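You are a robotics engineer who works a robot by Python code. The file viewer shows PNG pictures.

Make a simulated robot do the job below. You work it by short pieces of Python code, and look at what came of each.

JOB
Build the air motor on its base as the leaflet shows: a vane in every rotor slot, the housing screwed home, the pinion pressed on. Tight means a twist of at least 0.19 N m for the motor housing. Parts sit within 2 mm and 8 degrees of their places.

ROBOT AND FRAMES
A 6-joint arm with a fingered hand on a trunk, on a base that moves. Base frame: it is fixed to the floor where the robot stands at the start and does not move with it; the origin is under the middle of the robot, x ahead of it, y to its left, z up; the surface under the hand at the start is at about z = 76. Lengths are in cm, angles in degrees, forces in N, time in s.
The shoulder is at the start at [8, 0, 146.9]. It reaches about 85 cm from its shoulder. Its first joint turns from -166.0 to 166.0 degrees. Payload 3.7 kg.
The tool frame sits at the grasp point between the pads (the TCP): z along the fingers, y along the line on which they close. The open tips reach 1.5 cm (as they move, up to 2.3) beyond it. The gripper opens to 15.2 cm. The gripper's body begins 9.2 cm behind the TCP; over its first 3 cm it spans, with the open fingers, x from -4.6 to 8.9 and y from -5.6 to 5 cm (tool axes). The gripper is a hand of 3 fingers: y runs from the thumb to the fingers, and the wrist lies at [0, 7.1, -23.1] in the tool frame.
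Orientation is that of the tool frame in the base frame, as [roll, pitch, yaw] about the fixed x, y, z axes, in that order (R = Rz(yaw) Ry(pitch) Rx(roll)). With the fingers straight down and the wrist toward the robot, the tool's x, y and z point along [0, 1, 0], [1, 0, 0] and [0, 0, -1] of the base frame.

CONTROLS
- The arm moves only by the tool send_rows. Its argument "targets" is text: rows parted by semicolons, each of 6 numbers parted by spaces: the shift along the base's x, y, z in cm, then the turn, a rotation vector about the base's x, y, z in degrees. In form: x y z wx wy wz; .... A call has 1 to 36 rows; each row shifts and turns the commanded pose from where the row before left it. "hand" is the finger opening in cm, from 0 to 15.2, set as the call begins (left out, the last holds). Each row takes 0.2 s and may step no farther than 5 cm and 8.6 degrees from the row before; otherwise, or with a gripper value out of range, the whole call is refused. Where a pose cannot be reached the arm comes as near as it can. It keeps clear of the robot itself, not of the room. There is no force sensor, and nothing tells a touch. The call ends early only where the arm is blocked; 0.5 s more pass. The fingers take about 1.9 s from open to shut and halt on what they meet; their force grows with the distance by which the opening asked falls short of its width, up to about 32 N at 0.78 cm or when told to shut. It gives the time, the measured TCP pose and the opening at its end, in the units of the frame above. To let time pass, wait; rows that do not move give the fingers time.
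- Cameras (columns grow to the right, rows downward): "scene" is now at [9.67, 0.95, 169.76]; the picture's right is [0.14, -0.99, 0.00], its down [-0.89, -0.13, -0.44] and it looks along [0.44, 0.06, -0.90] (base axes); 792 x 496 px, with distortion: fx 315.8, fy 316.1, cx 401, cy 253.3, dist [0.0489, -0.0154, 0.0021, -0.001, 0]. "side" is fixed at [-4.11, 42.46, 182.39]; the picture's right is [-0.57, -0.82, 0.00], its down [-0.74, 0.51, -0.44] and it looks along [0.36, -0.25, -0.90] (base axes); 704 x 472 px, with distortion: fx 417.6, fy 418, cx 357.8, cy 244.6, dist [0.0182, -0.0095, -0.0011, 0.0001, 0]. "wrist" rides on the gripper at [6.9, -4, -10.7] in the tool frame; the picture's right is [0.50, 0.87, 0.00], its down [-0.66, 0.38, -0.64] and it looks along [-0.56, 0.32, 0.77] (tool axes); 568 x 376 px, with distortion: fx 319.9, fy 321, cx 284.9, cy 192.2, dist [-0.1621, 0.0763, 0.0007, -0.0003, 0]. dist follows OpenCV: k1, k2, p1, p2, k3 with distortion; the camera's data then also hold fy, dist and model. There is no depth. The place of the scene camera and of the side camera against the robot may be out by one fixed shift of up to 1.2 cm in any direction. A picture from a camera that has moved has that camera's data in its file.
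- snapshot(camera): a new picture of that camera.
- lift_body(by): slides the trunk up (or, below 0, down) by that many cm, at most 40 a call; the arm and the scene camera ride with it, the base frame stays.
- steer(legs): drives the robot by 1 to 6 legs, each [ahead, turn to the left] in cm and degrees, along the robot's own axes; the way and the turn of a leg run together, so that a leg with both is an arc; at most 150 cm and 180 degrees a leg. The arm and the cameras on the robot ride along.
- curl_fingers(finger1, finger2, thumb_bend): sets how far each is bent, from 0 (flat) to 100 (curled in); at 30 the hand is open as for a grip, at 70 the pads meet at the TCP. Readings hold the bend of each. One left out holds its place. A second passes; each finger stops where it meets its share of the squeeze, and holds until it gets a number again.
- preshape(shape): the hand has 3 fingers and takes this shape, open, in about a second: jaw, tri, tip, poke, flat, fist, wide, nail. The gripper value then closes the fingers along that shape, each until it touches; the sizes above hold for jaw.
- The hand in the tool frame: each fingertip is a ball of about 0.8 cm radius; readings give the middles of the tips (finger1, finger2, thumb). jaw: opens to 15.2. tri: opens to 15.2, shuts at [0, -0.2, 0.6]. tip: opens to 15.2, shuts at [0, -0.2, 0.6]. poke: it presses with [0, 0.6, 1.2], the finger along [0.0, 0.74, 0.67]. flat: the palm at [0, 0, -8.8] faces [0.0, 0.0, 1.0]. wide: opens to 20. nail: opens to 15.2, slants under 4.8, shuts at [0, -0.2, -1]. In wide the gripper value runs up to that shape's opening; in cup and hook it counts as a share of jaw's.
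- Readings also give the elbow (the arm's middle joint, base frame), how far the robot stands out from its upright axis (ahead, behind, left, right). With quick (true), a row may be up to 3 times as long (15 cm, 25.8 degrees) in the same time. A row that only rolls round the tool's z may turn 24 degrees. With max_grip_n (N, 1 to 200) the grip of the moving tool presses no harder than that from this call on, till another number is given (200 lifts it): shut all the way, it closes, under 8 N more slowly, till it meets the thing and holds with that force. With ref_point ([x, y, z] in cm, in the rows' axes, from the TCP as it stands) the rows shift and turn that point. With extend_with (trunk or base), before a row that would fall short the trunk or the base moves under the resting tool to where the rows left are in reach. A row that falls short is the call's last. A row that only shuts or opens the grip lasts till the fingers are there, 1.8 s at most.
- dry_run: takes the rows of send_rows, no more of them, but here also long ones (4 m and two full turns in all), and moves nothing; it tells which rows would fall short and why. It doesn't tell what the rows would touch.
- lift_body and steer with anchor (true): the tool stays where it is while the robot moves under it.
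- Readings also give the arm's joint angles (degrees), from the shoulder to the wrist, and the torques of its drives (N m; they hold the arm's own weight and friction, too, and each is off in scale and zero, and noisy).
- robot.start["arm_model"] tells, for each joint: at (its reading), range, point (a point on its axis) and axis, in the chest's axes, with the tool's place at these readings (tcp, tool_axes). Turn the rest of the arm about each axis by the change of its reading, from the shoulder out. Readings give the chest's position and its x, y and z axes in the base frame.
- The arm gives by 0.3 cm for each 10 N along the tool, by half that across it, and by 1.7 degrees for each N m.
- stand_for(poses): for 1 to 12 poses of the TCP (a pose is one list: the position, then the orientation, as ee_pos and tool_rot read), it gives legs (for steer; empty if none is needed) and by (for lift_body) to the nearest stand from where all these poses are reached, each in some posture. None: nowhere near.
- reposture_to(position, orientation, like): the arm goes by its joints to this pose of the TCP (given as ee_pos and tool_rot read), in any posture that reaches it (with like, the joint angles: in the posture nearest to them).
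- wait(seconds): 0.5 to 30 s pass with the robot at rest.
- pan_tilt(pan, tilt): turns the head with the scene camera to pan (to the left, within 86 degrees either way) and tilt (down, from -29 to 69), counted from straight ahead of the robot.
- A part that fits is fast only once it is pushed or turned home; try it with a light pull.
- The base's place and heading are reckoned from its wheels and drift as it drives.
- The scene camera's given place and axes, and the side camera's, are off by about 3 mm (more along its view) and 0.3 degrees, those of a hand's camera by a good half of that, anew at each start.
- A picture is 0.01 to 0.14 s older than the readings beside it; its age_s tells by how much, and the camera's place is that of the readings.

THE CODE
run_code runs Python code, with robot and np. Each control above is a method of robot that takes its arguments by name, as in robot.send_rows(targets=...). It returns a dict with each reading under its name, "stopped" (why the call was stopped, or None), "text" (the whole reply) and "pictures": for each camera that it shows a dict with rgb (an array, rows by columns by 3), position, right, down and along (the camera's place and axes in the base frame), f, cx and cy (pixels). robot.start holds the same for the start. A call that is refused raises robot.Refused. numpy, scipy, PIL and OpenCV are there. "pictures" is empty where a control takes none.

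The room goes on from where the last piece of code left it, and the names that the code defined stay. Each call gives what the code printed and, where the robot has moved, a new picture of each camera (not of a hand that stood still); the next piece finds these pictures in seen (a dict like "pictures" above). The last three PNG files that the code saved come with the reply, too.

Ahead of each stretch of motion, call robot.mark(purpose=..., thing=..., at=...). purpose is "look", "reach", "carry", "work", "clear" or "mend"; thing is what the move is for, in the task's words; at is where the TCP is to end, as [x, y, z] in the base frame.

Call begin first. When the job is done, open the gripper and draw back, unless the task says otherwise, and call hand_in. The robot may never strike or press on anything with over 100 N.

Request:
begin()

```text
The code runs in /workdir/runs/start0.
clock: 0.0
ee_pos: [32.86, -0.2, 79.8]
tool_rot: [-179.9, 0.0, 90.1]
gripper_width: 15.22
shape: jaw
bend: [30.0, 30.0, 30.0]
fingertips: [[7.27, 4.22, 0.61], [-7.3, 4.24, 0.61], [0.05, -8.41, 0.52]]
joint angles: [0.3, 7.4, 0.0, 66.4, -0.2, -113.8, -0.4]
joint torques: [-0.23, 5.78, -0.5, 2.02, -0.03, -0.69, -0.04]
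elbow: [15.73, -0.1, 113.52]
trunk travel left (down, up): [-83.0, 1.0]
robot x, y, heading: [-0.26, -0.21, 0.1]
stands out: [45.1, 26.8, 30.4, 30.4]
chest position: [0.01, 0.03, 146.96]
chest axes: [[1.0, 0.0, 0.0], [0.0, 1.0, 0.0], [0.0, 0.0, 1.0]]
head pan, tilt: [8.1, 63.9]
at 0 s; pictures: scene, wrist, side
```

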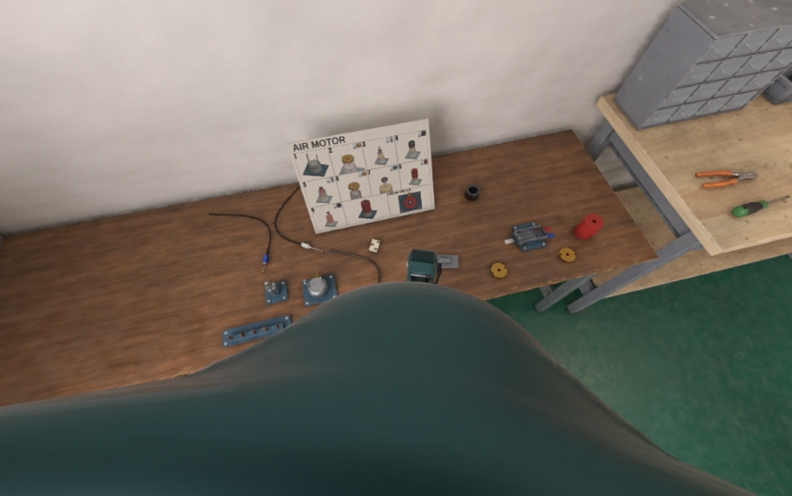

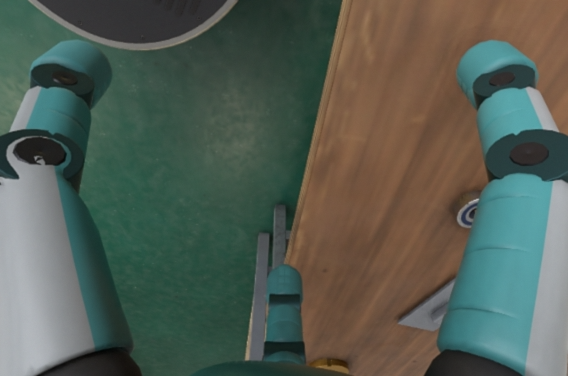

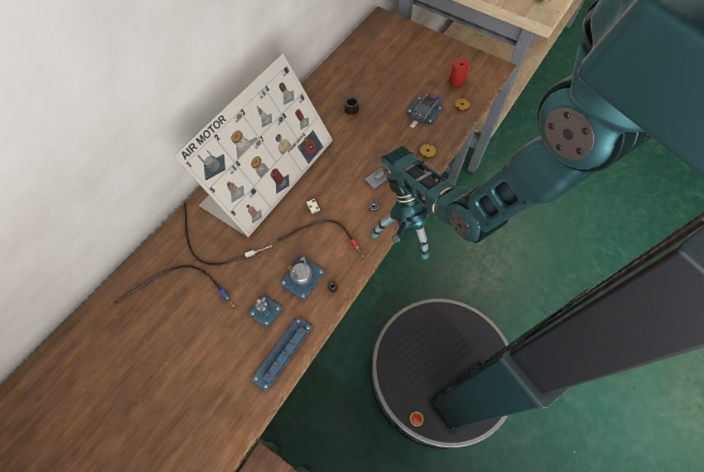

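```python
from PIL import Image
import cv2, json
print(robot.start.keys())
for k,v in robot.start.items():
    if k not in('pictures','text'): print(k,v)
P=robot.start['pictures']
for c,p in P.items(): print(c,{k:v for k,v in p.items() if k!='rgb'})
def crop(p,box,s,name):
    im=Image.fromarray(p['rgb']).crop(box); im=im.resize((int(im.width*s),int(im.height*s)),Image.LANCZOS); im.save(name)
crop(P['scene'],(280,110,450,240),7,'a.png')
crop(P['side'],(165,45,345,245),6,'b.png')
crop(P['side'],(230,230,380,400),6,'c.png')
print([x for x in dir(robot) if not x.startswith('_')])
```

```text
dict_keys(['stopped', 'text', 'clock', 'ee_pos', 'tool_rot', 'gripper_width', 'shape', 'bend', 'fingertips', 'joint angles', 'joint torques', 'elbow', 'trunk travel left (down, up)', 'robot x, y, heading', 'stands out', 'chest position', 'chest axes', 'head pan, tilt', 'pictures', 'arm_model'])
stopped None
clock 0.0
ee_pos [32.86, -0.2, 79.8]
tool_rot [-179.9, 0.0, 90.1]
gripper_width 15.22
shape jaw
bend [30.0, 30.0, 30.0]
fingertips [[7.27, 4.22, 0.61], [-7.3, 4.24, 0.61], [0.05, -8.41, 0.52]]
joint angles [0.3, 7.4, 0.0, 66.4, -0.2, -113.8, -0.4]
joint torques [-0.23, 5.78, -0.5, 2.02, -0.03, -0.69, -0.04]
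elbow [15.73, -0.1, 113.52]
trunk travel left (down, up) [-83.0, 1.0]
robot x, y, heading [-0.26, -0.21, 0.1]
stands out [45.1, 26.8, 30.4, 30.4]
chest position [0.01, 0.03, 146.96]
chest axes [[1.0, 0.0, 0.0], [0.0, 1.0, 0.0], [0.0, 0.0, 1.0]]
head pan, tilt [8.1, 63.9]
arm_model {'at': [0.31, 7.4, 0.0, 66.43, -0.25, -113.8, -0.36], 'range': [[-164.0, 164.0], [-66.0, 124.0], [0.0, 0.0], [2.0, 147.0], [-164.0, 164.0], [-115.0, 55.0], [-172.0, 172.0]], 'point': [[8.0, 0.0, 9.83], [8.0, 0.0, 0.01], [9.32, -0.01, -10.15], [15.87, -0.04, -33.39], [22.94, -0.08, -39.09], [40.03, -0.17, -44.04], [35.54, -0.18, -49.4]], 'axis': [[0.0, 0.0, -1.0], [-0.0053, -1.0, 0.0], [0.0, 0.0, 0.0], [-0.0053, -1.0, 0.0], [0.9605, -0.0051, -0.2783], [-0.0041, -1.0, 0.0041], [-0.6423, -0.0005, -0.7665]], 'slides': [False, False, False, False, False, False, False], 'tcp': [32.98, -0.18, -67.1], 'tool_axes': [[-0.0007, 1.0, -0.0001], [1.0, 0.0007, 0.0007], [0.0007, -0.0001, -1.0]]}
scene {'position': array([  9.67,   0.95, 169.76]), 'right': array([ 0.1412, -0.99  ,  0.    ]), 'down': array([-0.889 , -0.1268, -0.4399]), 'along': array([ 0.4355,  0.0621, -0.898 ]), 'f': 315.8, 'cx': 401.0, 'cy': 253.3, 'fy': 316.1, 'dist': array([ 0.0489, -0.0154,  0.0021, -0.001 ,  0.    ]), 'model': 'radial', 'age_s': 0.033}
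wrist {'position': array([28.92,  6.62, 90.46]), 'right': array([8.668e-01, 4.988e-01, 6.000e-04]), 'down': array([ 0.3807, -0.6625,  0.6451]), 'along': array([ 0.3221, -0.5589, -0.7641]), 'f': 319.9, 'cx': 284.9, 'cy': 192.2, 'fy': 321.0, 'dist': array([-0.1621,  0.0763,  0.0007, -0.0003,  0.    ]), 'model': 'radial', 'age_s': 0.02}
side {'position': array([ -4.11,  42.46, 182.39]), 'right': array([-0.5661, -0.8244,  0.    ]), 'down': array([-0.7393,  0.5076, -0.4424]), 'along': array([ 0.3647, -0.2504, -0.8968]), 'f': 417.6, 'cx': 357.8, 'cy': 244.6, 'fy': 418.0, 'dist': array([ 0.0182, -0.0095, -0.0011,  0.0001,  0.    ]), 'model': 'radial', 'age_s': 0.032}
['Refused', 'start']
at 0 s; pictures: a.png, b.png, c.png
```

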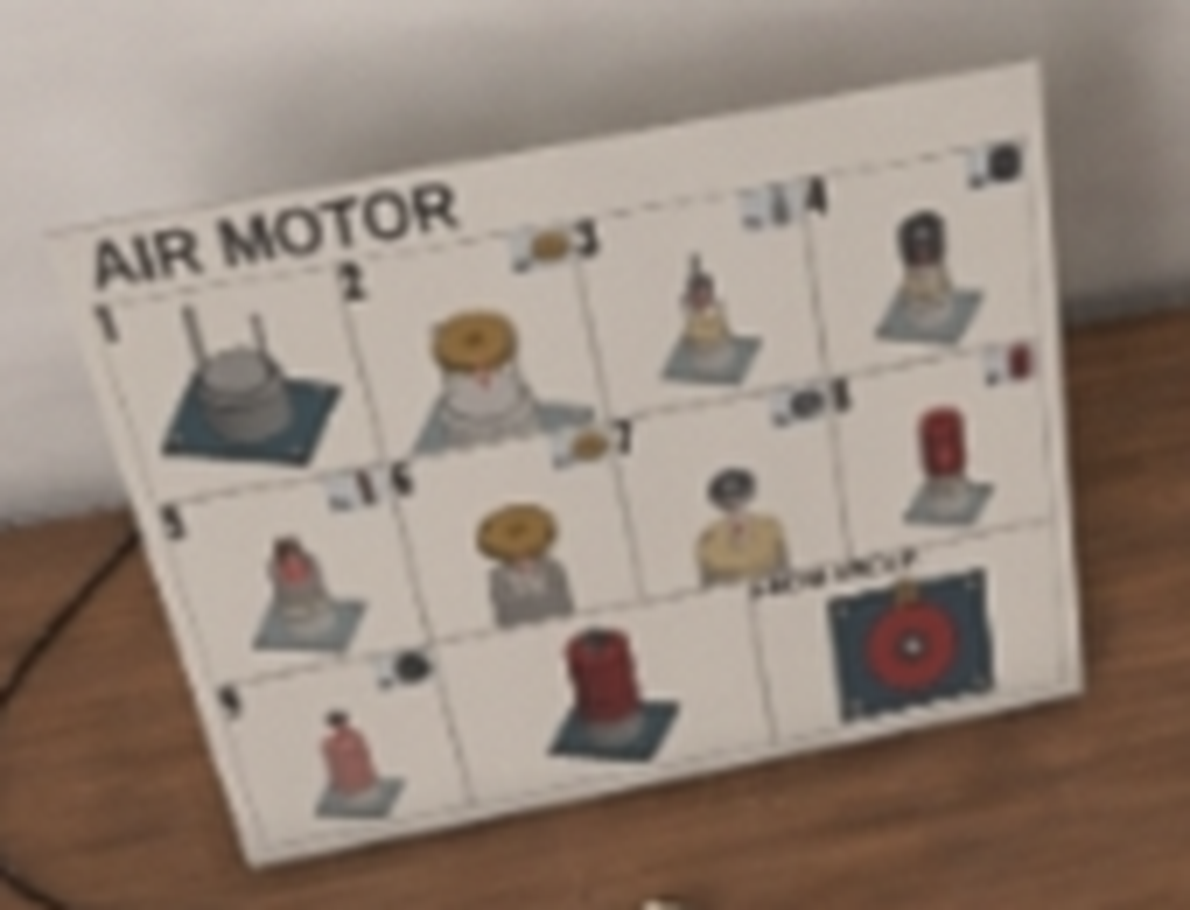

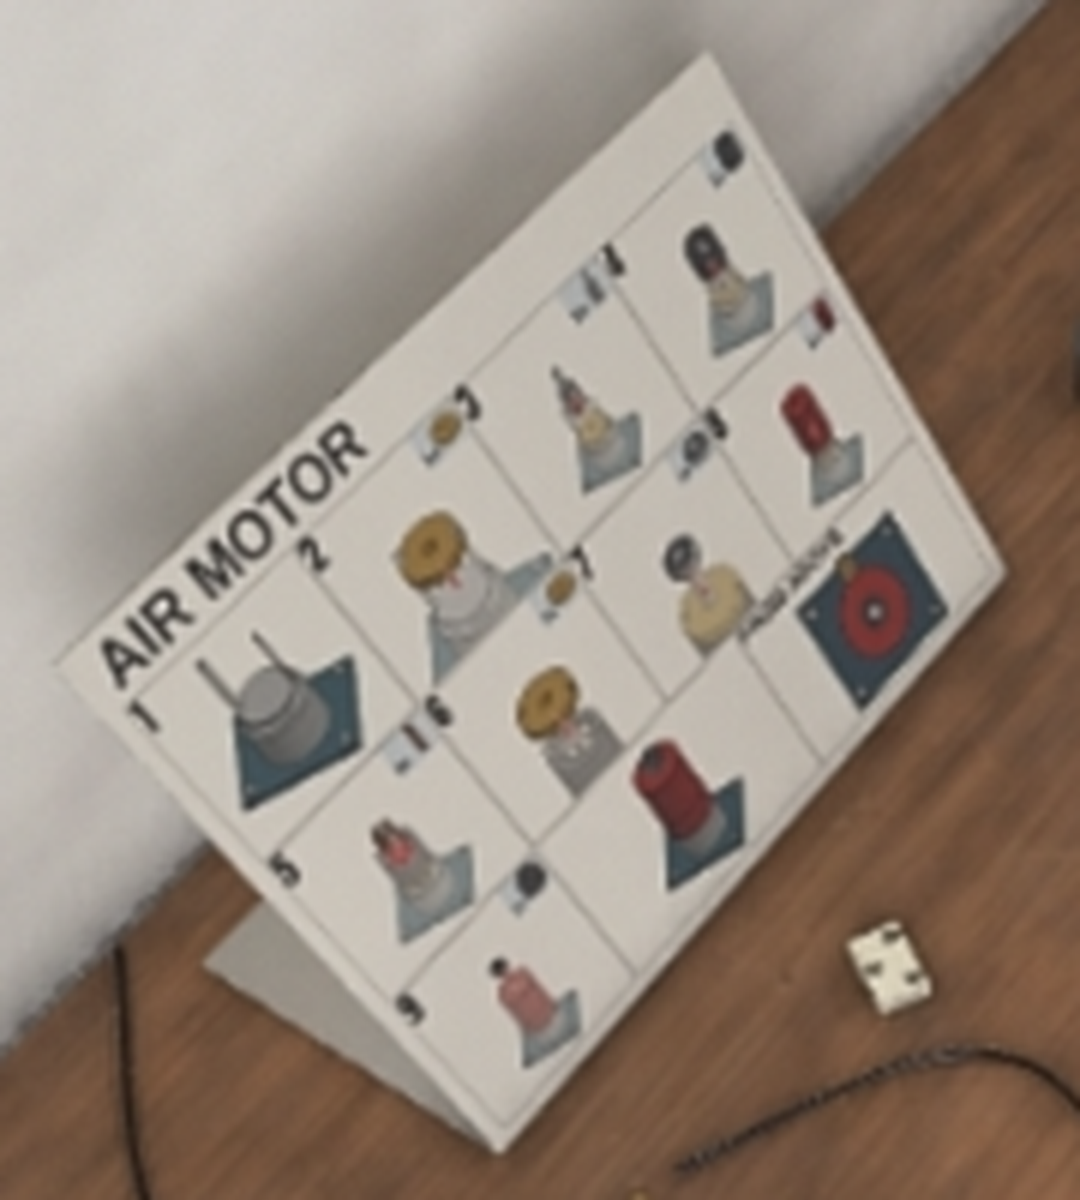

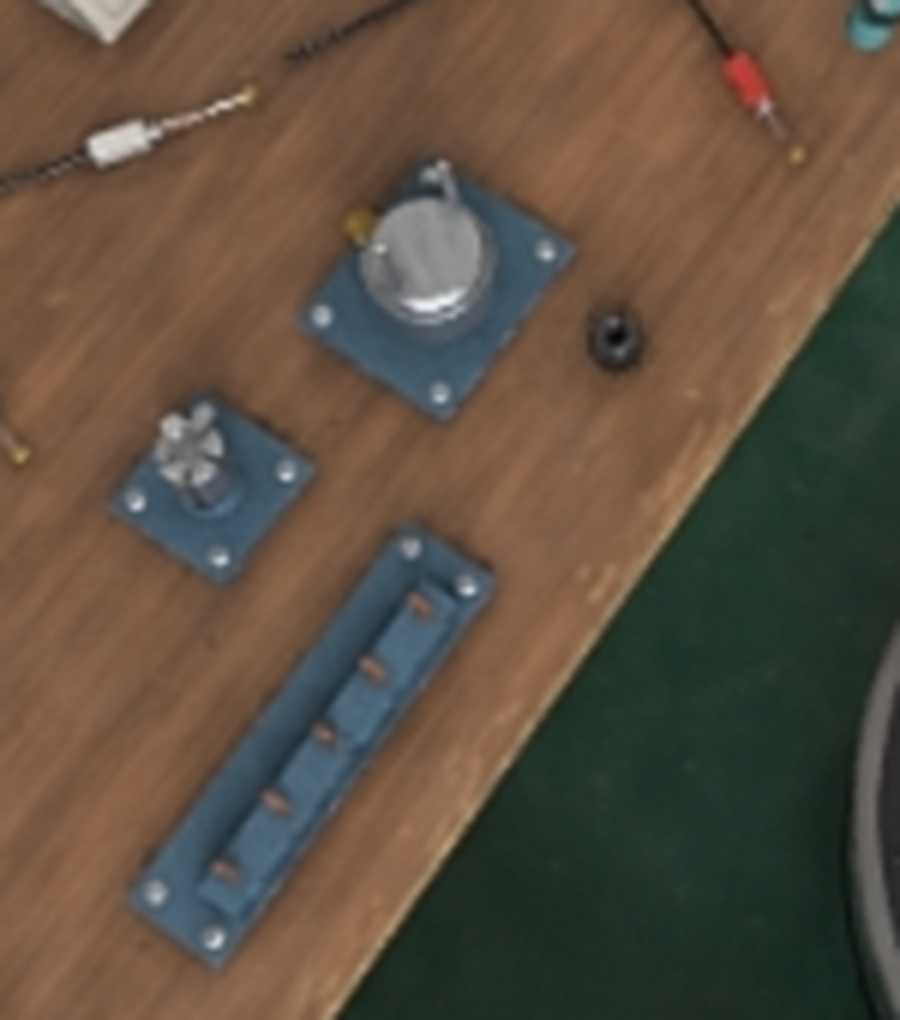

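```python
def avg(cam,n=8):
    ps=[robot.snapshot(camera=cam)['pictures'][cam] for i in range(n)]
    p=dict(ps[0]); p['rgb']=np.mean([q['rgb'].astype(float) for q in ps],0).round().astype(np.uint8); 
    print(cam,'diff',np.abs(ps[0]['rgb'].astype(float)-ps[1]['rgb']).mean())
    return p
S0=avg('scene',4); D0=avg('side',4); W0=avg('wrist',2)
crop(D0,(330,45,490,235),6,'a.png')
crop(S0,(400,170,620,300),6,'b.png')
crop(S0,(210,230,400,360),7,'c.png')
```

```text
scene diff 0.8001147224937547
side diff 0.799343741974833
wrist diff 7.123225389571472
at 0 s; pictures: a.png, b.png, c.png
```

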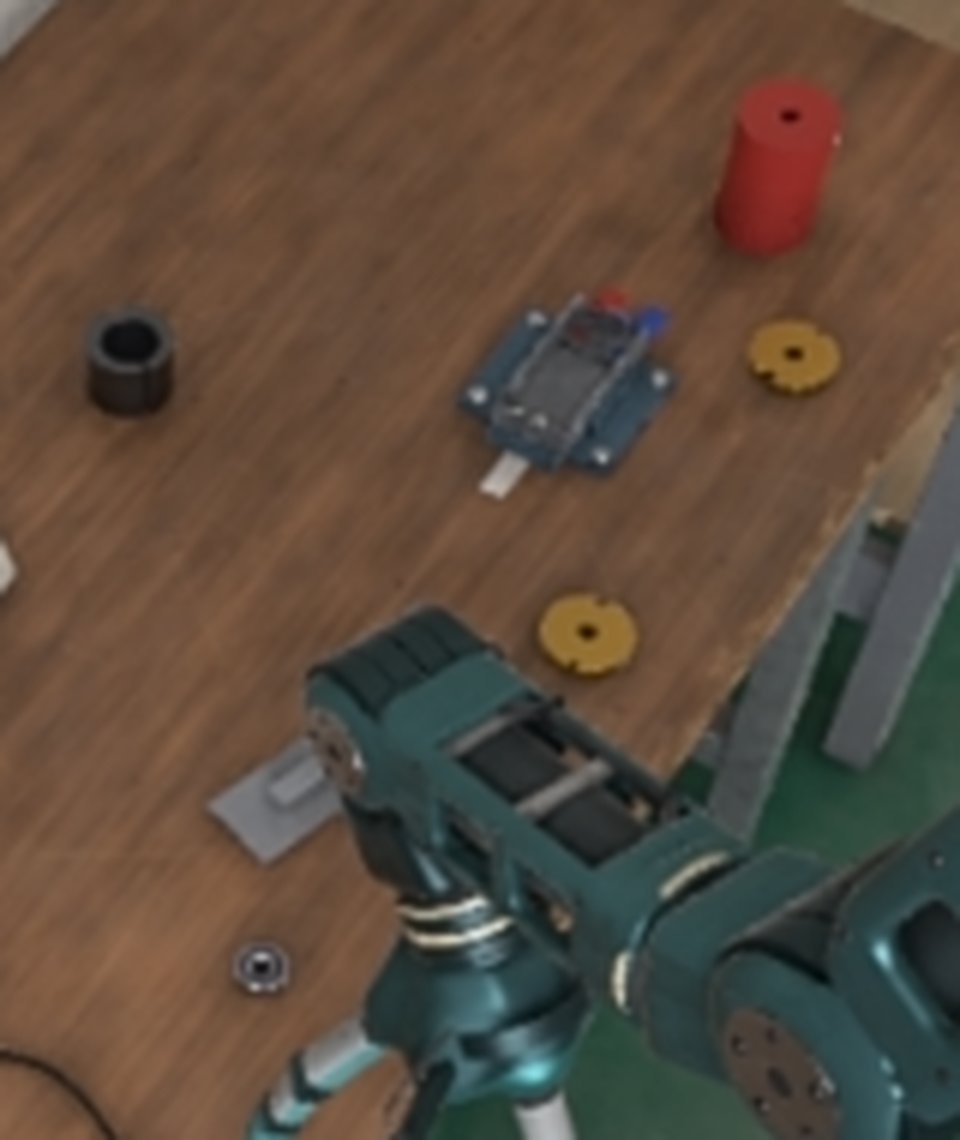

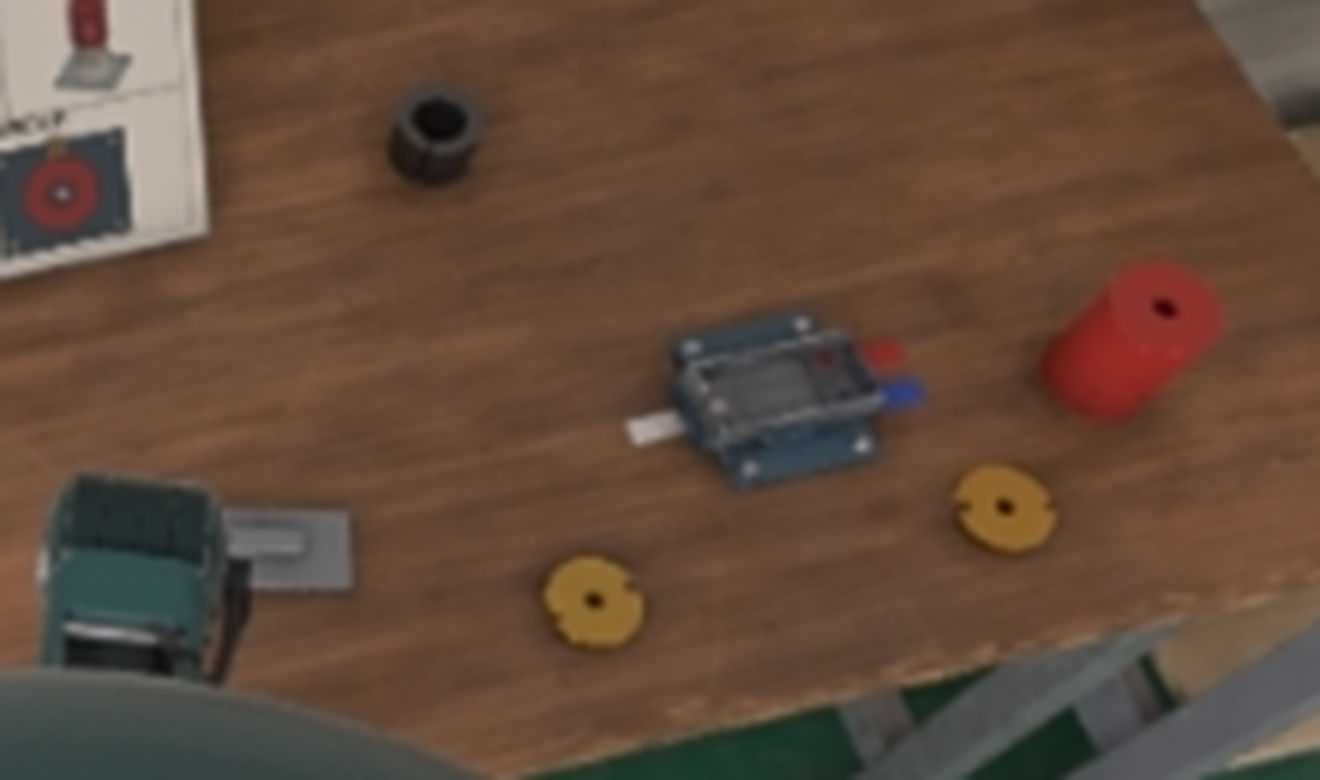

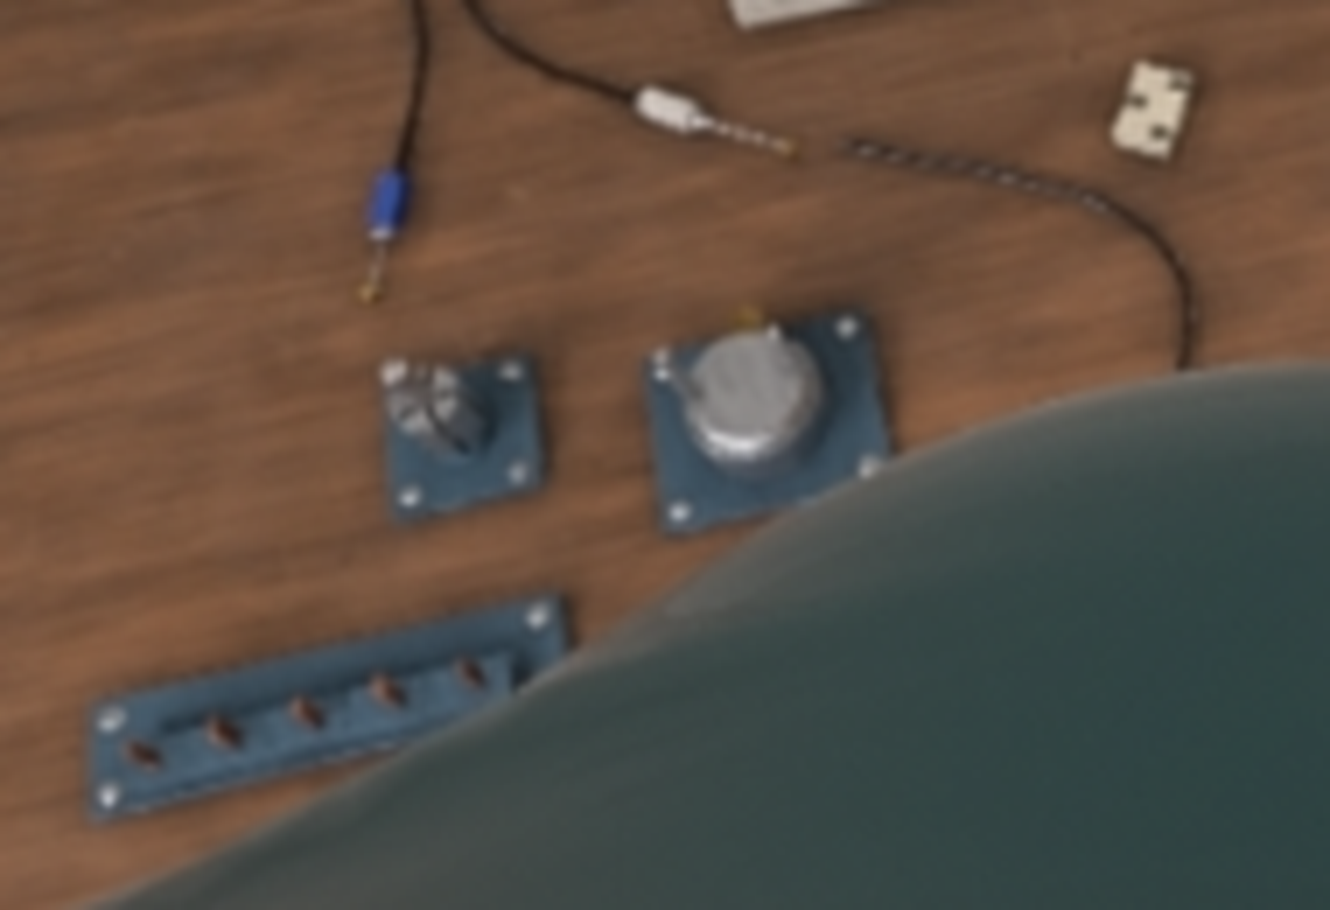

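```python
from scipy.spatial.transform import Rotation as Rot
np.set_printoptions(precision=2,suppress=True,linewidth=160)
def Kof(p): return np.array([[p['f'],0,p['cx']],[0,p.get('fy',p['f']),p['cy']],[0,0,1.]])
def Rof(p):
    M=np.array([p['right'],p['down'],p['along']],float); u,s,vt=np.linalg.svd(M); return u@vt
def ray(p,uv):
    n=cv2.undistortPointsIter(np.array([[uv]],float),Kof(p),np.array(p['dist'],float),None,None,(cv2.TERM_CRITERIA_COUNT|cv2.TERM_CRITERIA_EPS,50,1e-9))[0,0]
    d=Rof(p).T@np.array([n[0],n[1],1.]); return np.array(p['position'],float),d/np.linalg.norm(d)
def onz(p,uv,z):
    o,d=ray(p,uv); return o+d*(z-o[2])/d[2]
def proj(p,X):
    X=np.asarray(X,float); sh=X.shape[:-1]
    c=(X.reshape(-1,3)-p['position'])@Rof(p).T
    x=c[:,0]/c[:,2]; y=c[:,1]/c[:,2]; k1,k2,p1,p2,k3=p['dist']; r2=x*x+y*y
    g=1+k1*r2+k2*r2**2+k3*r2**3
    xd=x*g+2*p1*x*y+p2*(r2+2*x*x); yd=y*g+p1*(r2+2*y*y)+2*p2*x*y
    return np.stack([p['f']*xd+p['cx'],p.get('fy',p['f'])*yd+p['cy']],-1).reshape(*sh,2)
def tri(*obs):
    A=np.zeros((3,3));b=np.zeros(3);R=[]
    for p,uv in obs:
        o,d=ray(p,uv);M=np.eye(3)-np.outer(d,d);A+=M;b+=M@o;R.append((o,M))
    X=np.linalg.solve(A,b); return X,np.array([np.linalg.norm(M@(X-o)) for o,M in R])
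def cp(box,s,u,v): return (box[0]+u/s-0.5,box[1]+v/s-0.5)
sa=lambda u,v:cp((330,45),6,u,v); sb=lambda u,v:cp((400,170),6,u,v); sc=lambda u,v:cp((210,230),7,u,v); sd=lambda u,v:cp((230,230),6,u,v)
for n,a,b in [('plateA',sa(588,632),sb(595,600)),('plateB',sa(794,354),sb(1005,507)),('housing top',sa(790,116),sb(1164,307)),('cyl top',sa(130,342),sb(438,120)),
 ('base scr near-left',sd(440,394),sc(680,512)),('base scr far-left',sd(321,316),sc(661,371)),('base top',sd(428,250),sc(752,383)),
 ('rot scr nl',sd(219,557),sc(409,497)),('rot scr nr',sd(287,470),sc(518,473)),('rack fr',sd(411,546),sc(538,616)),('rack fl',sd(155,892),sc(110,719)),('rack nl',sd(213,937),sc(108,795)),
 ('vane1',sd(418,602),sc(468,670)),('vane5',sd(222,868),sc(140,750)),('rotor top',sd(172,425),sc(393,373)),('pin L',sd(380,248),sc(660,357)),('pin R',sd(442,168),sc(773,332))]:
    print(n,*tri((D0,a),(S0,b)))
print('pinion',onz(D0,sd(617,337),77)); print('bearing',onz(D0,sa(262,967),76.7))
for n,a,b in [('TL',cp((165,45),6,55,663),cp((280,110),7,45,233)),('TR',cp((165,45),6,706,52),cp((280,110),7,1038,60)),('BR',cp((165,45),6,1007,572),cp((280,110),7,1083,692)),('BL',cp((165,45),6,498,1152),cp((280,110),7,252,866))]:
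    print(n,*tri((D0,a),(S0,b)))
def ortho(p,x0,x1,y0,y1,z,ppc):
    xs=np.arange(x1,x0,-1/ppc); ys=np.arange(y1,y0,-1/ppc)
    G=np.stack([*np.meshgrid(xs,ys,indexing='ij'),np.full((len(xs),len(ys)),z)],-1)
    uv=proj(p,G).astype(np.float32)
    return cv2.remap(p['rgb'],uv[...,0],uv[...,1],cv2.INTER_CUBIC)
def grid(im,x0,x1,y0,y1,ppc,st):
    im=im.copy()
    for x in np.arange(np.ceil(x0/st)*st,x1,st):
        r=int((x1-x)*ppc); cv2.line(im,(0,r),(im.shape[1],r),(255,255,0),1); cv2.putText(im,'%g'%x,(2,r-2),0,0.45,(255,255,255),1)
    for y in np.arange(np.ceil(y0/st)*st,y1,st):
        c=int((y1-y)*ppc); cv2.line(im,(c,0),(c,im.shape[0]),(255,255,0),1); cv2.putText(im,'%g'%y,(c+2,12),0,0.45,(255,255,255),1)
    return im
Image.fromarray(grid(ortho(D0,20,95,-80,70,76,10),20,95,-80,70,10,10)).save('a.png')
Image.fromarray(grid(ortho(S0,20,95,-80,70,76,10),20,95,-80,70,10,10)).save('b.png')
```

```text
plateA [ 53.79 -24.27  76.59] [0.19 0.19]
plateB [ 62.57 -46.07  76.49] [0.21 0.21]
housing top [ 72.13 -52.02  82.95] [0.18 0.18]
cyl top [ 82.16 -14.24  79.31] [0.19 0.19]
base scr near-left [34.58 33.45 76.59] [0.23 0.23]
base scr far-left [40.69 35.97 76.84] [0.22 0.22]
base top [39.5  30.74 80.01] [0.09 0.09]
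rot scr nl [33.63 45.11 76.7 ] [0.21 0.21]
rot scr nr [35.28 40.78 76.83] [0.24 0.24]
rack fr [29.35 38.05 76.71] [0.23 0.23]
rack fl [22.9  53.95 76.76] [0.21 0.21]
rack nl [20.02 52.85 76.75] [0.23 0.23]
vane1 [26.3  39.14 79.29] [0.23 0.23]
vane5 [21.61 51.07 78.95] [0.24 0.24]
rotor top [36.67 43.81 84.48] [0.29 0.29]
pin L [38.37 32.95 85.36] [0.15 0.15]
pin R [40.22 28.86 84.96] [0.17 0.17]
pinion [32.49 25.62 77.  ]
bearing [46.87  1.94 76.7 ]
TL [ 72.41  42.79 102.49] [0.17 0.17]
TR [ 88.49   4.04 102.08] [0.14 0.14]
BR [74.52 -1.71 76.2 ] [0.22 0.22]
BL [58.81 37.32 76.1 ] [0.26 0.26]
at 0 s; pictures: a.png, b.png
```

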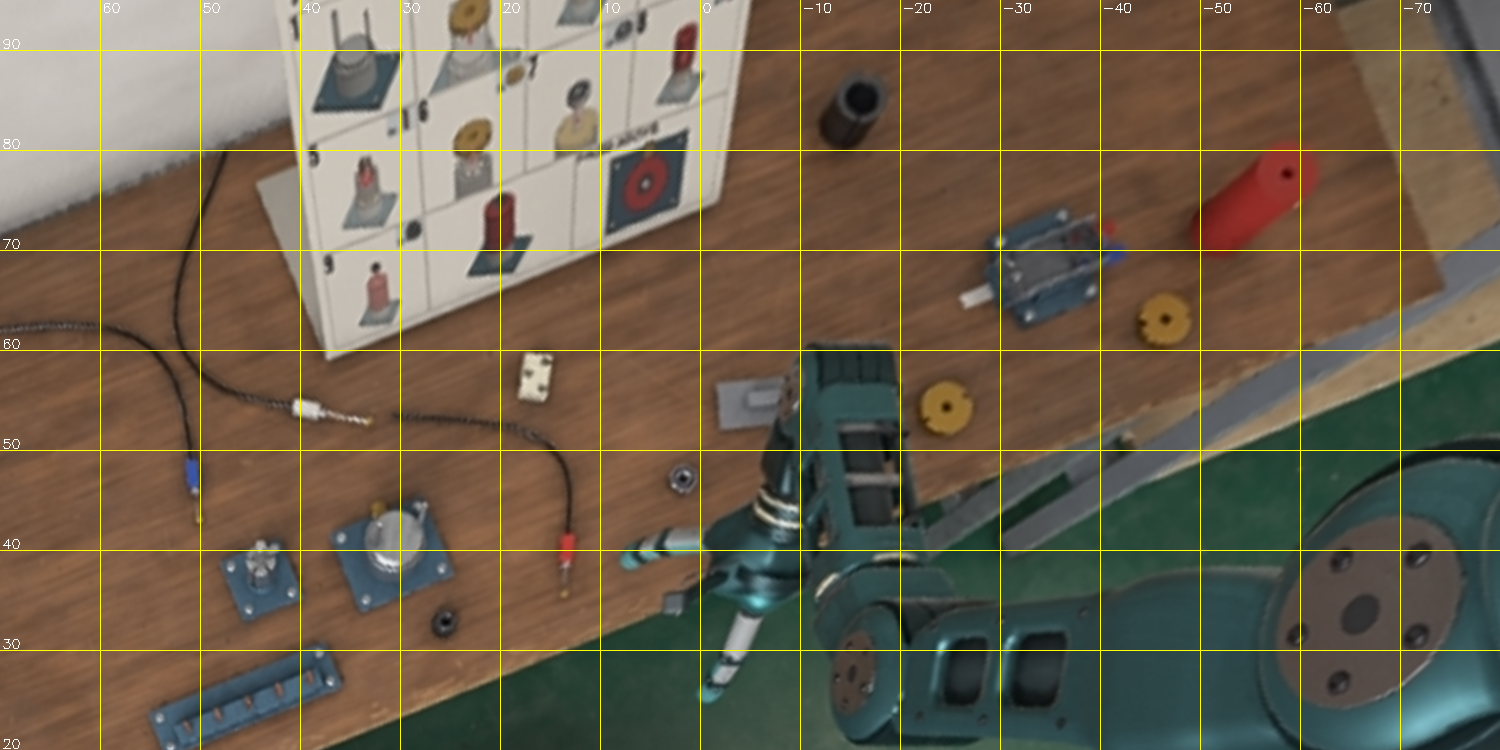

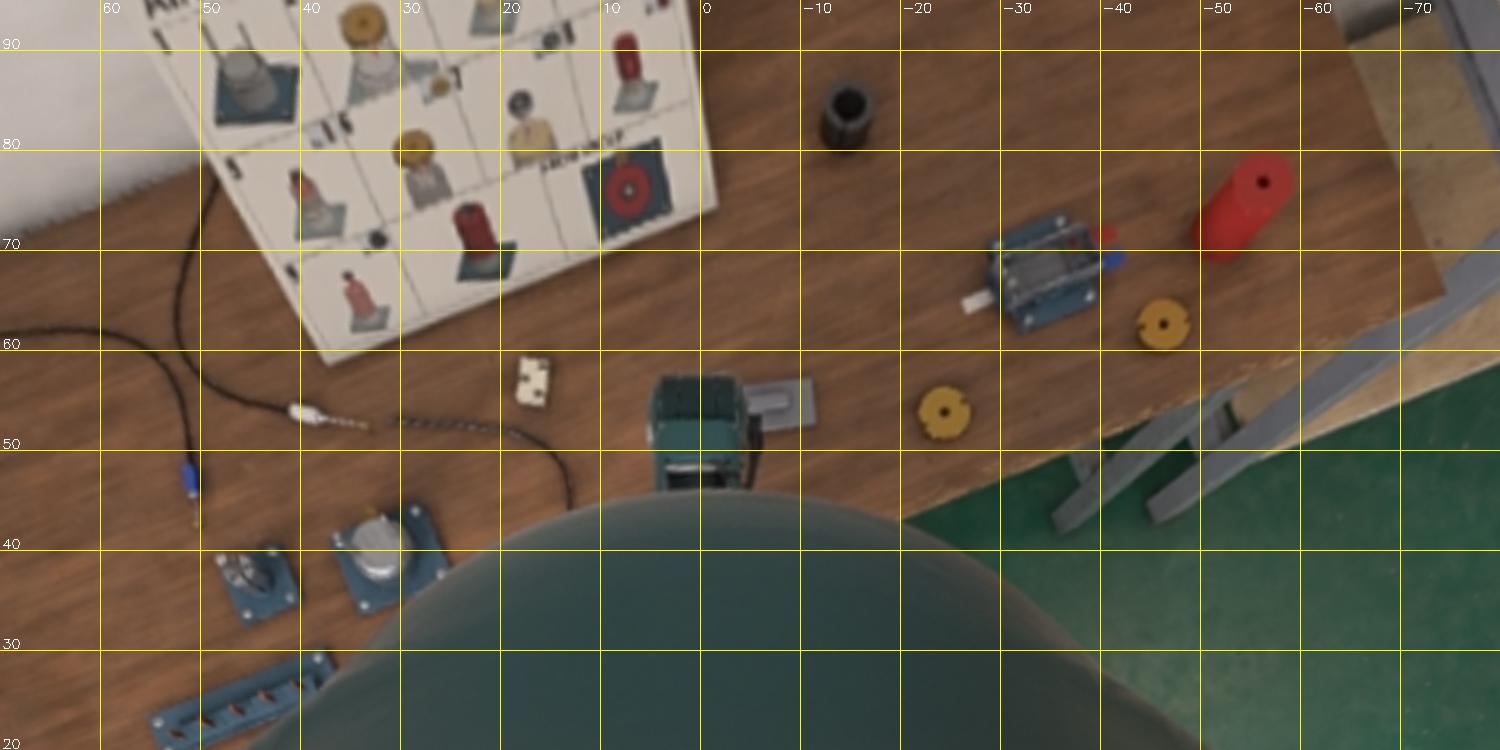

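```python
TL=np.array([72.41,42.79,102.49]);TR=np.array([88.49,4.04,102.08]);BR=np.array([74.52,-1.71,76.2]);BL=np.array([58.81,37.32,76.1])
def leaf(p,ppc=32):
    u=np.linspace(0,1,int(42*ppc));v=np.linspace(0,1,int(30*ppc));U,V=np.meshgrid(u,v)
    G=(TL*((1-U)*(1-V))[...,None]+TR*(U*(1-V))[...,None]+BR*(U*V)[...,None]+BL*((1-U)*V)[...,None])
    uv=proj(p,G).astype(np.float32)
    return cv2.remap(p['rgb'],uv[...,0],uv[...,1],cv2.INTER_LANCZOS4)
Image.fromarray(leaf(D0)).save('a.png');Image.fromarray(leaf(S0)).save('b.png')
for nm,pose in [('plateA',[53.8,-24.3,77]),('plateB',[62.6,-46,77]),('hous',[72.1,-52,82]),('cyl',[82.2,-14.2,78]),('base',[39.5,30.7,82]),('vane',[21.6,51,79])]:
    print(nm,robot.stand_for(poses=[pose+[180,0,90]])['text'])
```

```text
plateA legs: [[0.0, -31.0], [43.73, 0.0], [0.0, 31.0]]
by: 0.0
plateB legs: [[0.0, -26.6], [50.31, 0.0], [0.0, 41.6]]
by: -10.0
hous legs: [[0.0, -35.5], [64.52, 0.0], [0.0, 50.5]]
by: 0.0
cyl legs: None
by: None
base legs: [[0.0, 33.7], [27.04, 0.0], [0.0, -33.7]]
by: 0.0
vane legs: [[0.0, 71.6], [23.72, 0.0], [0.0, -71.6]]
by: -10.0
at 0 s; pictures: scene, wrist, side, a.png, b.png
```

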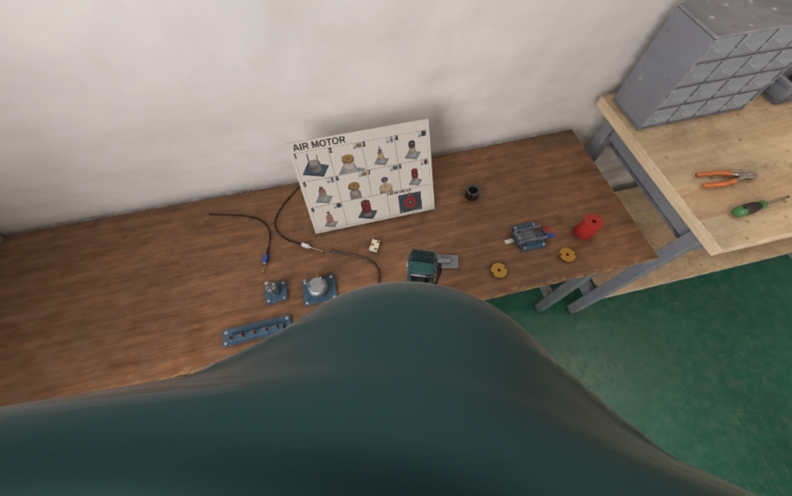

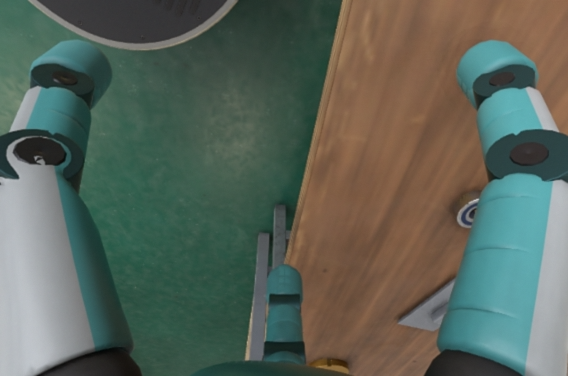

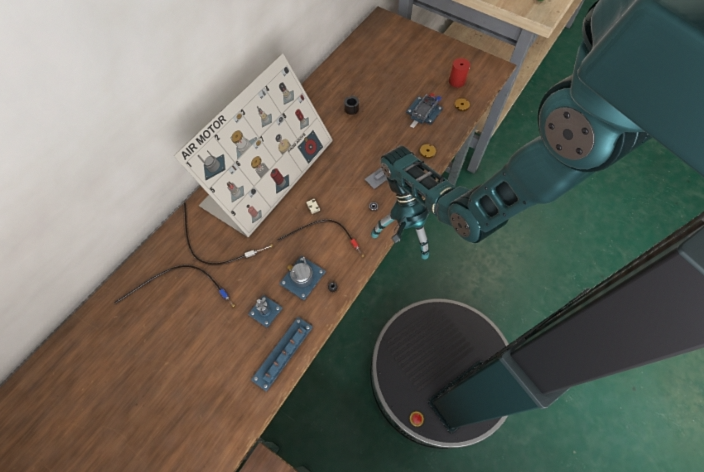

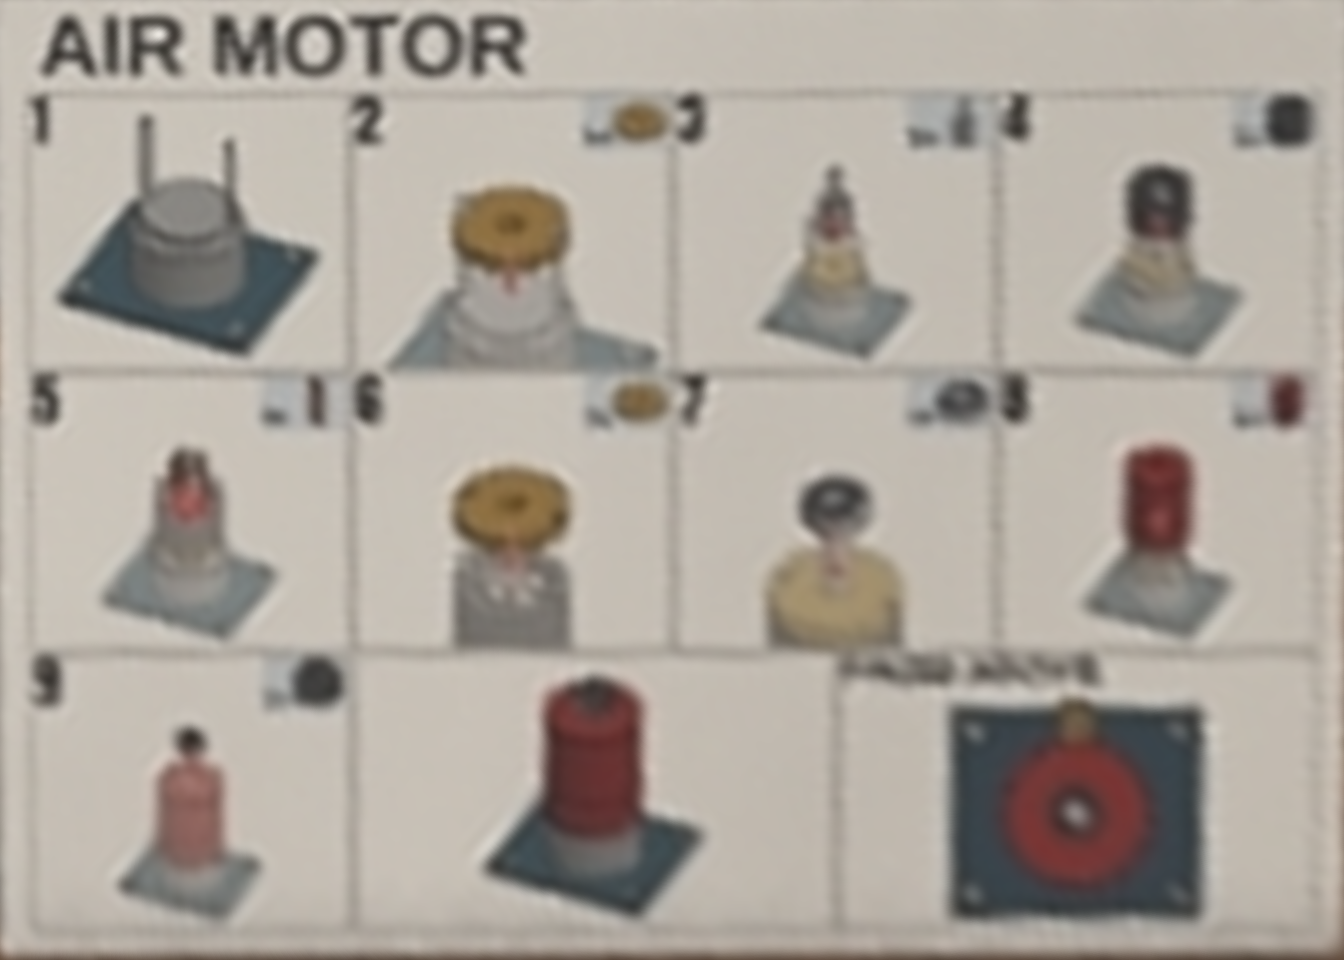

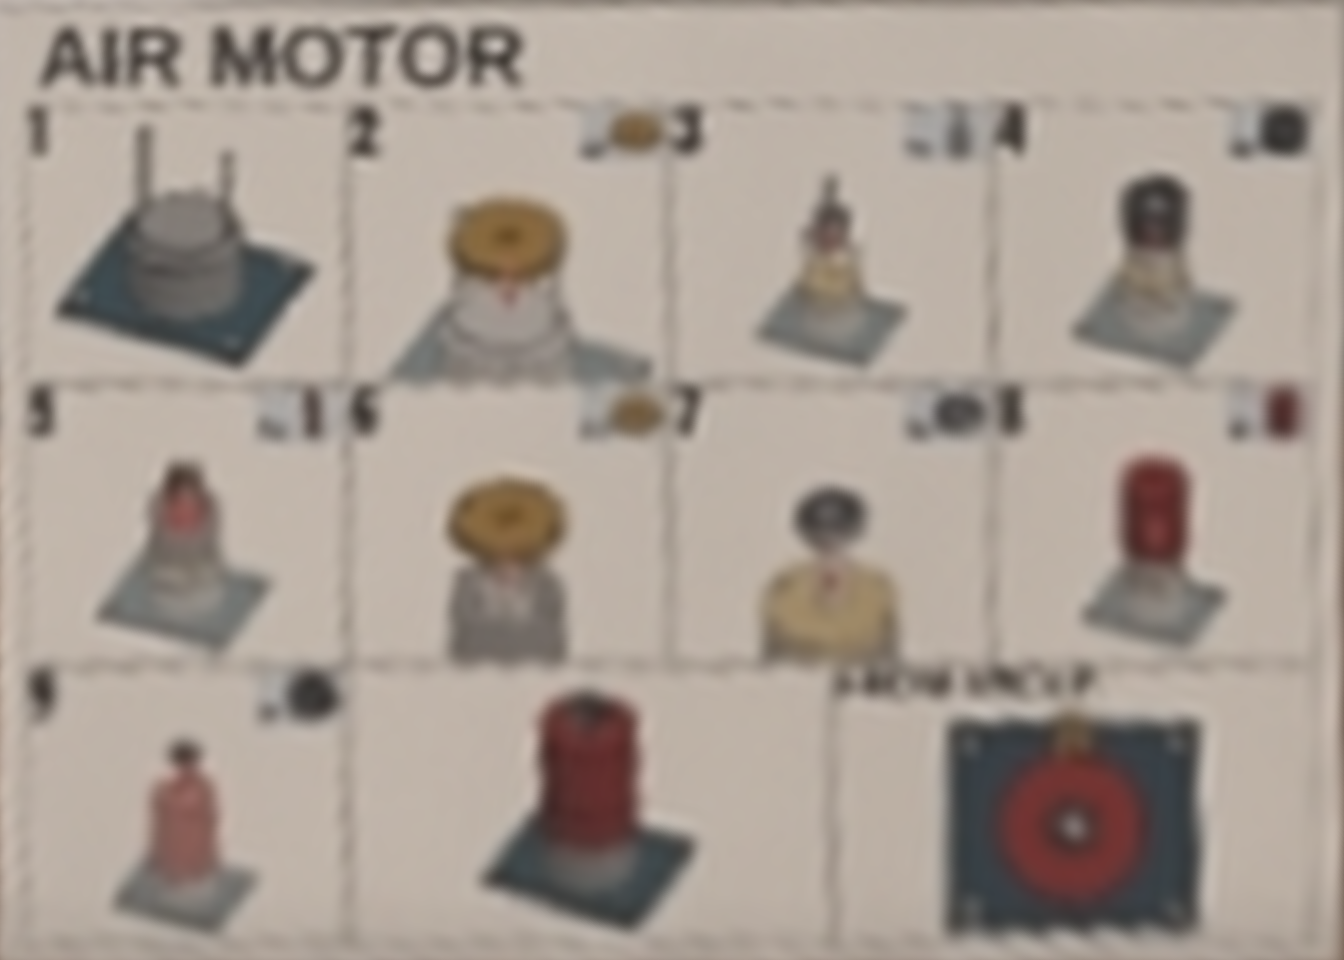

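```python
AM=robot.start['arm_model']
q0=np.array(AM['at']);PT=np.array(AM['point']);AX=np.array(AM['axis']);RG=np.array(AM['range'])
T0=np.eye(4);T0[:3,3]=AM['tcp'];T0[:3,:3]=np.array(AM['tool_axes']).T
idx=[0,1,3,4,5,6]
def rodr(a,t):
    a=a/np.linalg.norm(a);Kx=np.array([[0,-a[2],a[1]],[a[2],0,-a[0]],[-a[1],a[0],0]]);return np.eye(3)+np.sin(t)*Kx+(1-np.cos(t))*Kx@Kx
def fk(q,full=False):
    T=np.eye(4);ax=[];pt=[]
    for i in idx:
        ax.append(T[:3,:3]@AX[i]);pt.append(T[:3,:3]@PT[i]+T[:3,3])
        Rr=rodr(AX[i],np.radians(q[i]-q0[i]));M=np.eye(4);M[:3,:3]=Rr;M[:3,3]=PT[i]-Rr@PT[i];T=T@M
    return (T@T0,np.array(ax),np.array(pt)) if full else T@T0
def ik(p,R,q,it=60):
    q=np.array(q,float)
    for k in range(it):
        T,ax,pt=fk(q,True)
        e=np.r_[p-T[:3,3],20*Rot.from_matrix(R@T[:3,:3].T).as_rotvec()]
        if np.linalg.norm(e)<0.01:break
        J=np.r_[np.cross(ax,T[:3,3]-pt).T,20*ax.T]
        dq=np.degrees(np.linalg.solve(J.T@J+0.5*np.eye(6),J.T@e)); m=np.abs(dq).max()
        if m>20:dq*=20/m
        q[idx]+=dq;q=np.clip(q,RG[:,0],RG[:,1])
    return q,np.linalg.norm(e)
def Rdown(yaw): return Rot.from_euler('xyz',[180,0,yaw],degrees=True).as_matrix()
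# yaw range (continuous from yaw 90) for a TCP at radius r ahead of the first joint, dz under the shoulder
for dz in [20,28,35,42,50,58,65]:
    s='dz %d: '%dz
    for r in [20,28,35,42,48,52,56,60,64]:
        p=np.array([8+r,0,-dz]);q,e=ik(p,Rdown(90),[0,20,0,90,0,-100,0],200)
        if e>0.1: s+=' r%d:--'%r; continue
        q1=q.copy();y=90
        while y<450:
            q2,e=ik(p,Rdown(y+10),q1)
            if e>0.1:break
            q1=q2;y+=10
        s+=' r%d:+-%d(j6 %d)'%(r,y-90,q[5])
    print(s)
print(robot.dry_run(targets='7 30 5 0 0 0')['text'])
for uv in [(440,372),(374,372),(508,372),(440,300),(440,447),(437,400),(452,430),(505,350),(545,405)]: print(uv,onz(D0,uv,10),onz(D0,uv,20),onz(D0,uv,30))
crop(D0,(200,250,704,472),3,'a.png')
```

```text
dz 20:  r20:-- r28:-- r35:-- r42:-- r48:-- r52:-- r56:-- r60:-- r64:--
dz 28:  r20:-- r28:-- r35:-- r42:-- r48:-- r52:-- r56:-- r60:-- r64:--
dz 35:  r20:-- r28:-- r35:-- r42:-- r48:-- r52:-- r56:-- r60:-- r64:--
dz 42:  r20:-- r28:-- r35:-- r42:-- r48:-- r52:-- r56:-- r60:-- r64:--
dz 50:  r20:-- r28:-- r35:-- r42:-- r48:-- r52:-- r56:-- r60:-- r64:--
dz 58:  r20:-- r28:-- r35:-- r42:+-170(j6 -110) r48:-- r52:-- r56:-- r60:-- r64:--
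dz 65:  r20:-- r28:-- r35:+-170(j6 -106) r42:-- r48:-- r52:-- r56:-- r60:-- r64:--
would fall short: row 1 (row 1: the arm is stretched; short by 4.2 cm and 0.0 degrees; the last pose is in reach with the trunk moved by -5.0 cm; with extend_with the robot looks for a place from which the rows are in reach)
fingertips at the last pose, as now bent (base frame): [[44.2, 37.1, 84.2], [44.2, 22.5, 84.2], [31.6, 29.8, 84.2]]
(440, 372) [ 0.64 -0.64 10.  ] [ 0.36  1.86 20.  ] [ 0.08  4.36 30.  ]
(374, 372) [15.54 21.11 10.  ] [14.4  22.35 20.  ] [13.26 23.59 30.  ]
(508, 372) [-14.66 -23.    10.  ] [-14.05 -19.21  20.  ] [-13.44 -15.41  30.  ]
(440, 300) [ 23.93 -19.84  10.  ] [ 22.3  -16.23  20.  ] [ 20.68 -12.62  30.  ]
(440, 447) [-20.16  16.54  10.  ] [-19.23  18.04  20.  ] [-18.3   19.55  30.  ]
(437, 400) [-6.84  7.04 10.  ] [-6.69  9.1  20.  ] [-6.53 11.15 30.  ]
(452, 430) [-18.27   9.14  10.  ] [-17.45  11.07  20.  ] [-16.62  13.01  30.  ]
(505, 350) [ -7.6  -28.07  10.  ] [ -7.39 -23.98  20.  ] [ -7.19 -19.89  30.  ]
(545, 405) [-31.71 -26.14  10.  ] [-30.1  -22.16  20.  ] [-28.5  -18.18  30.  ]
at 0 s; pictures: scene, wrist, side, a.png
```

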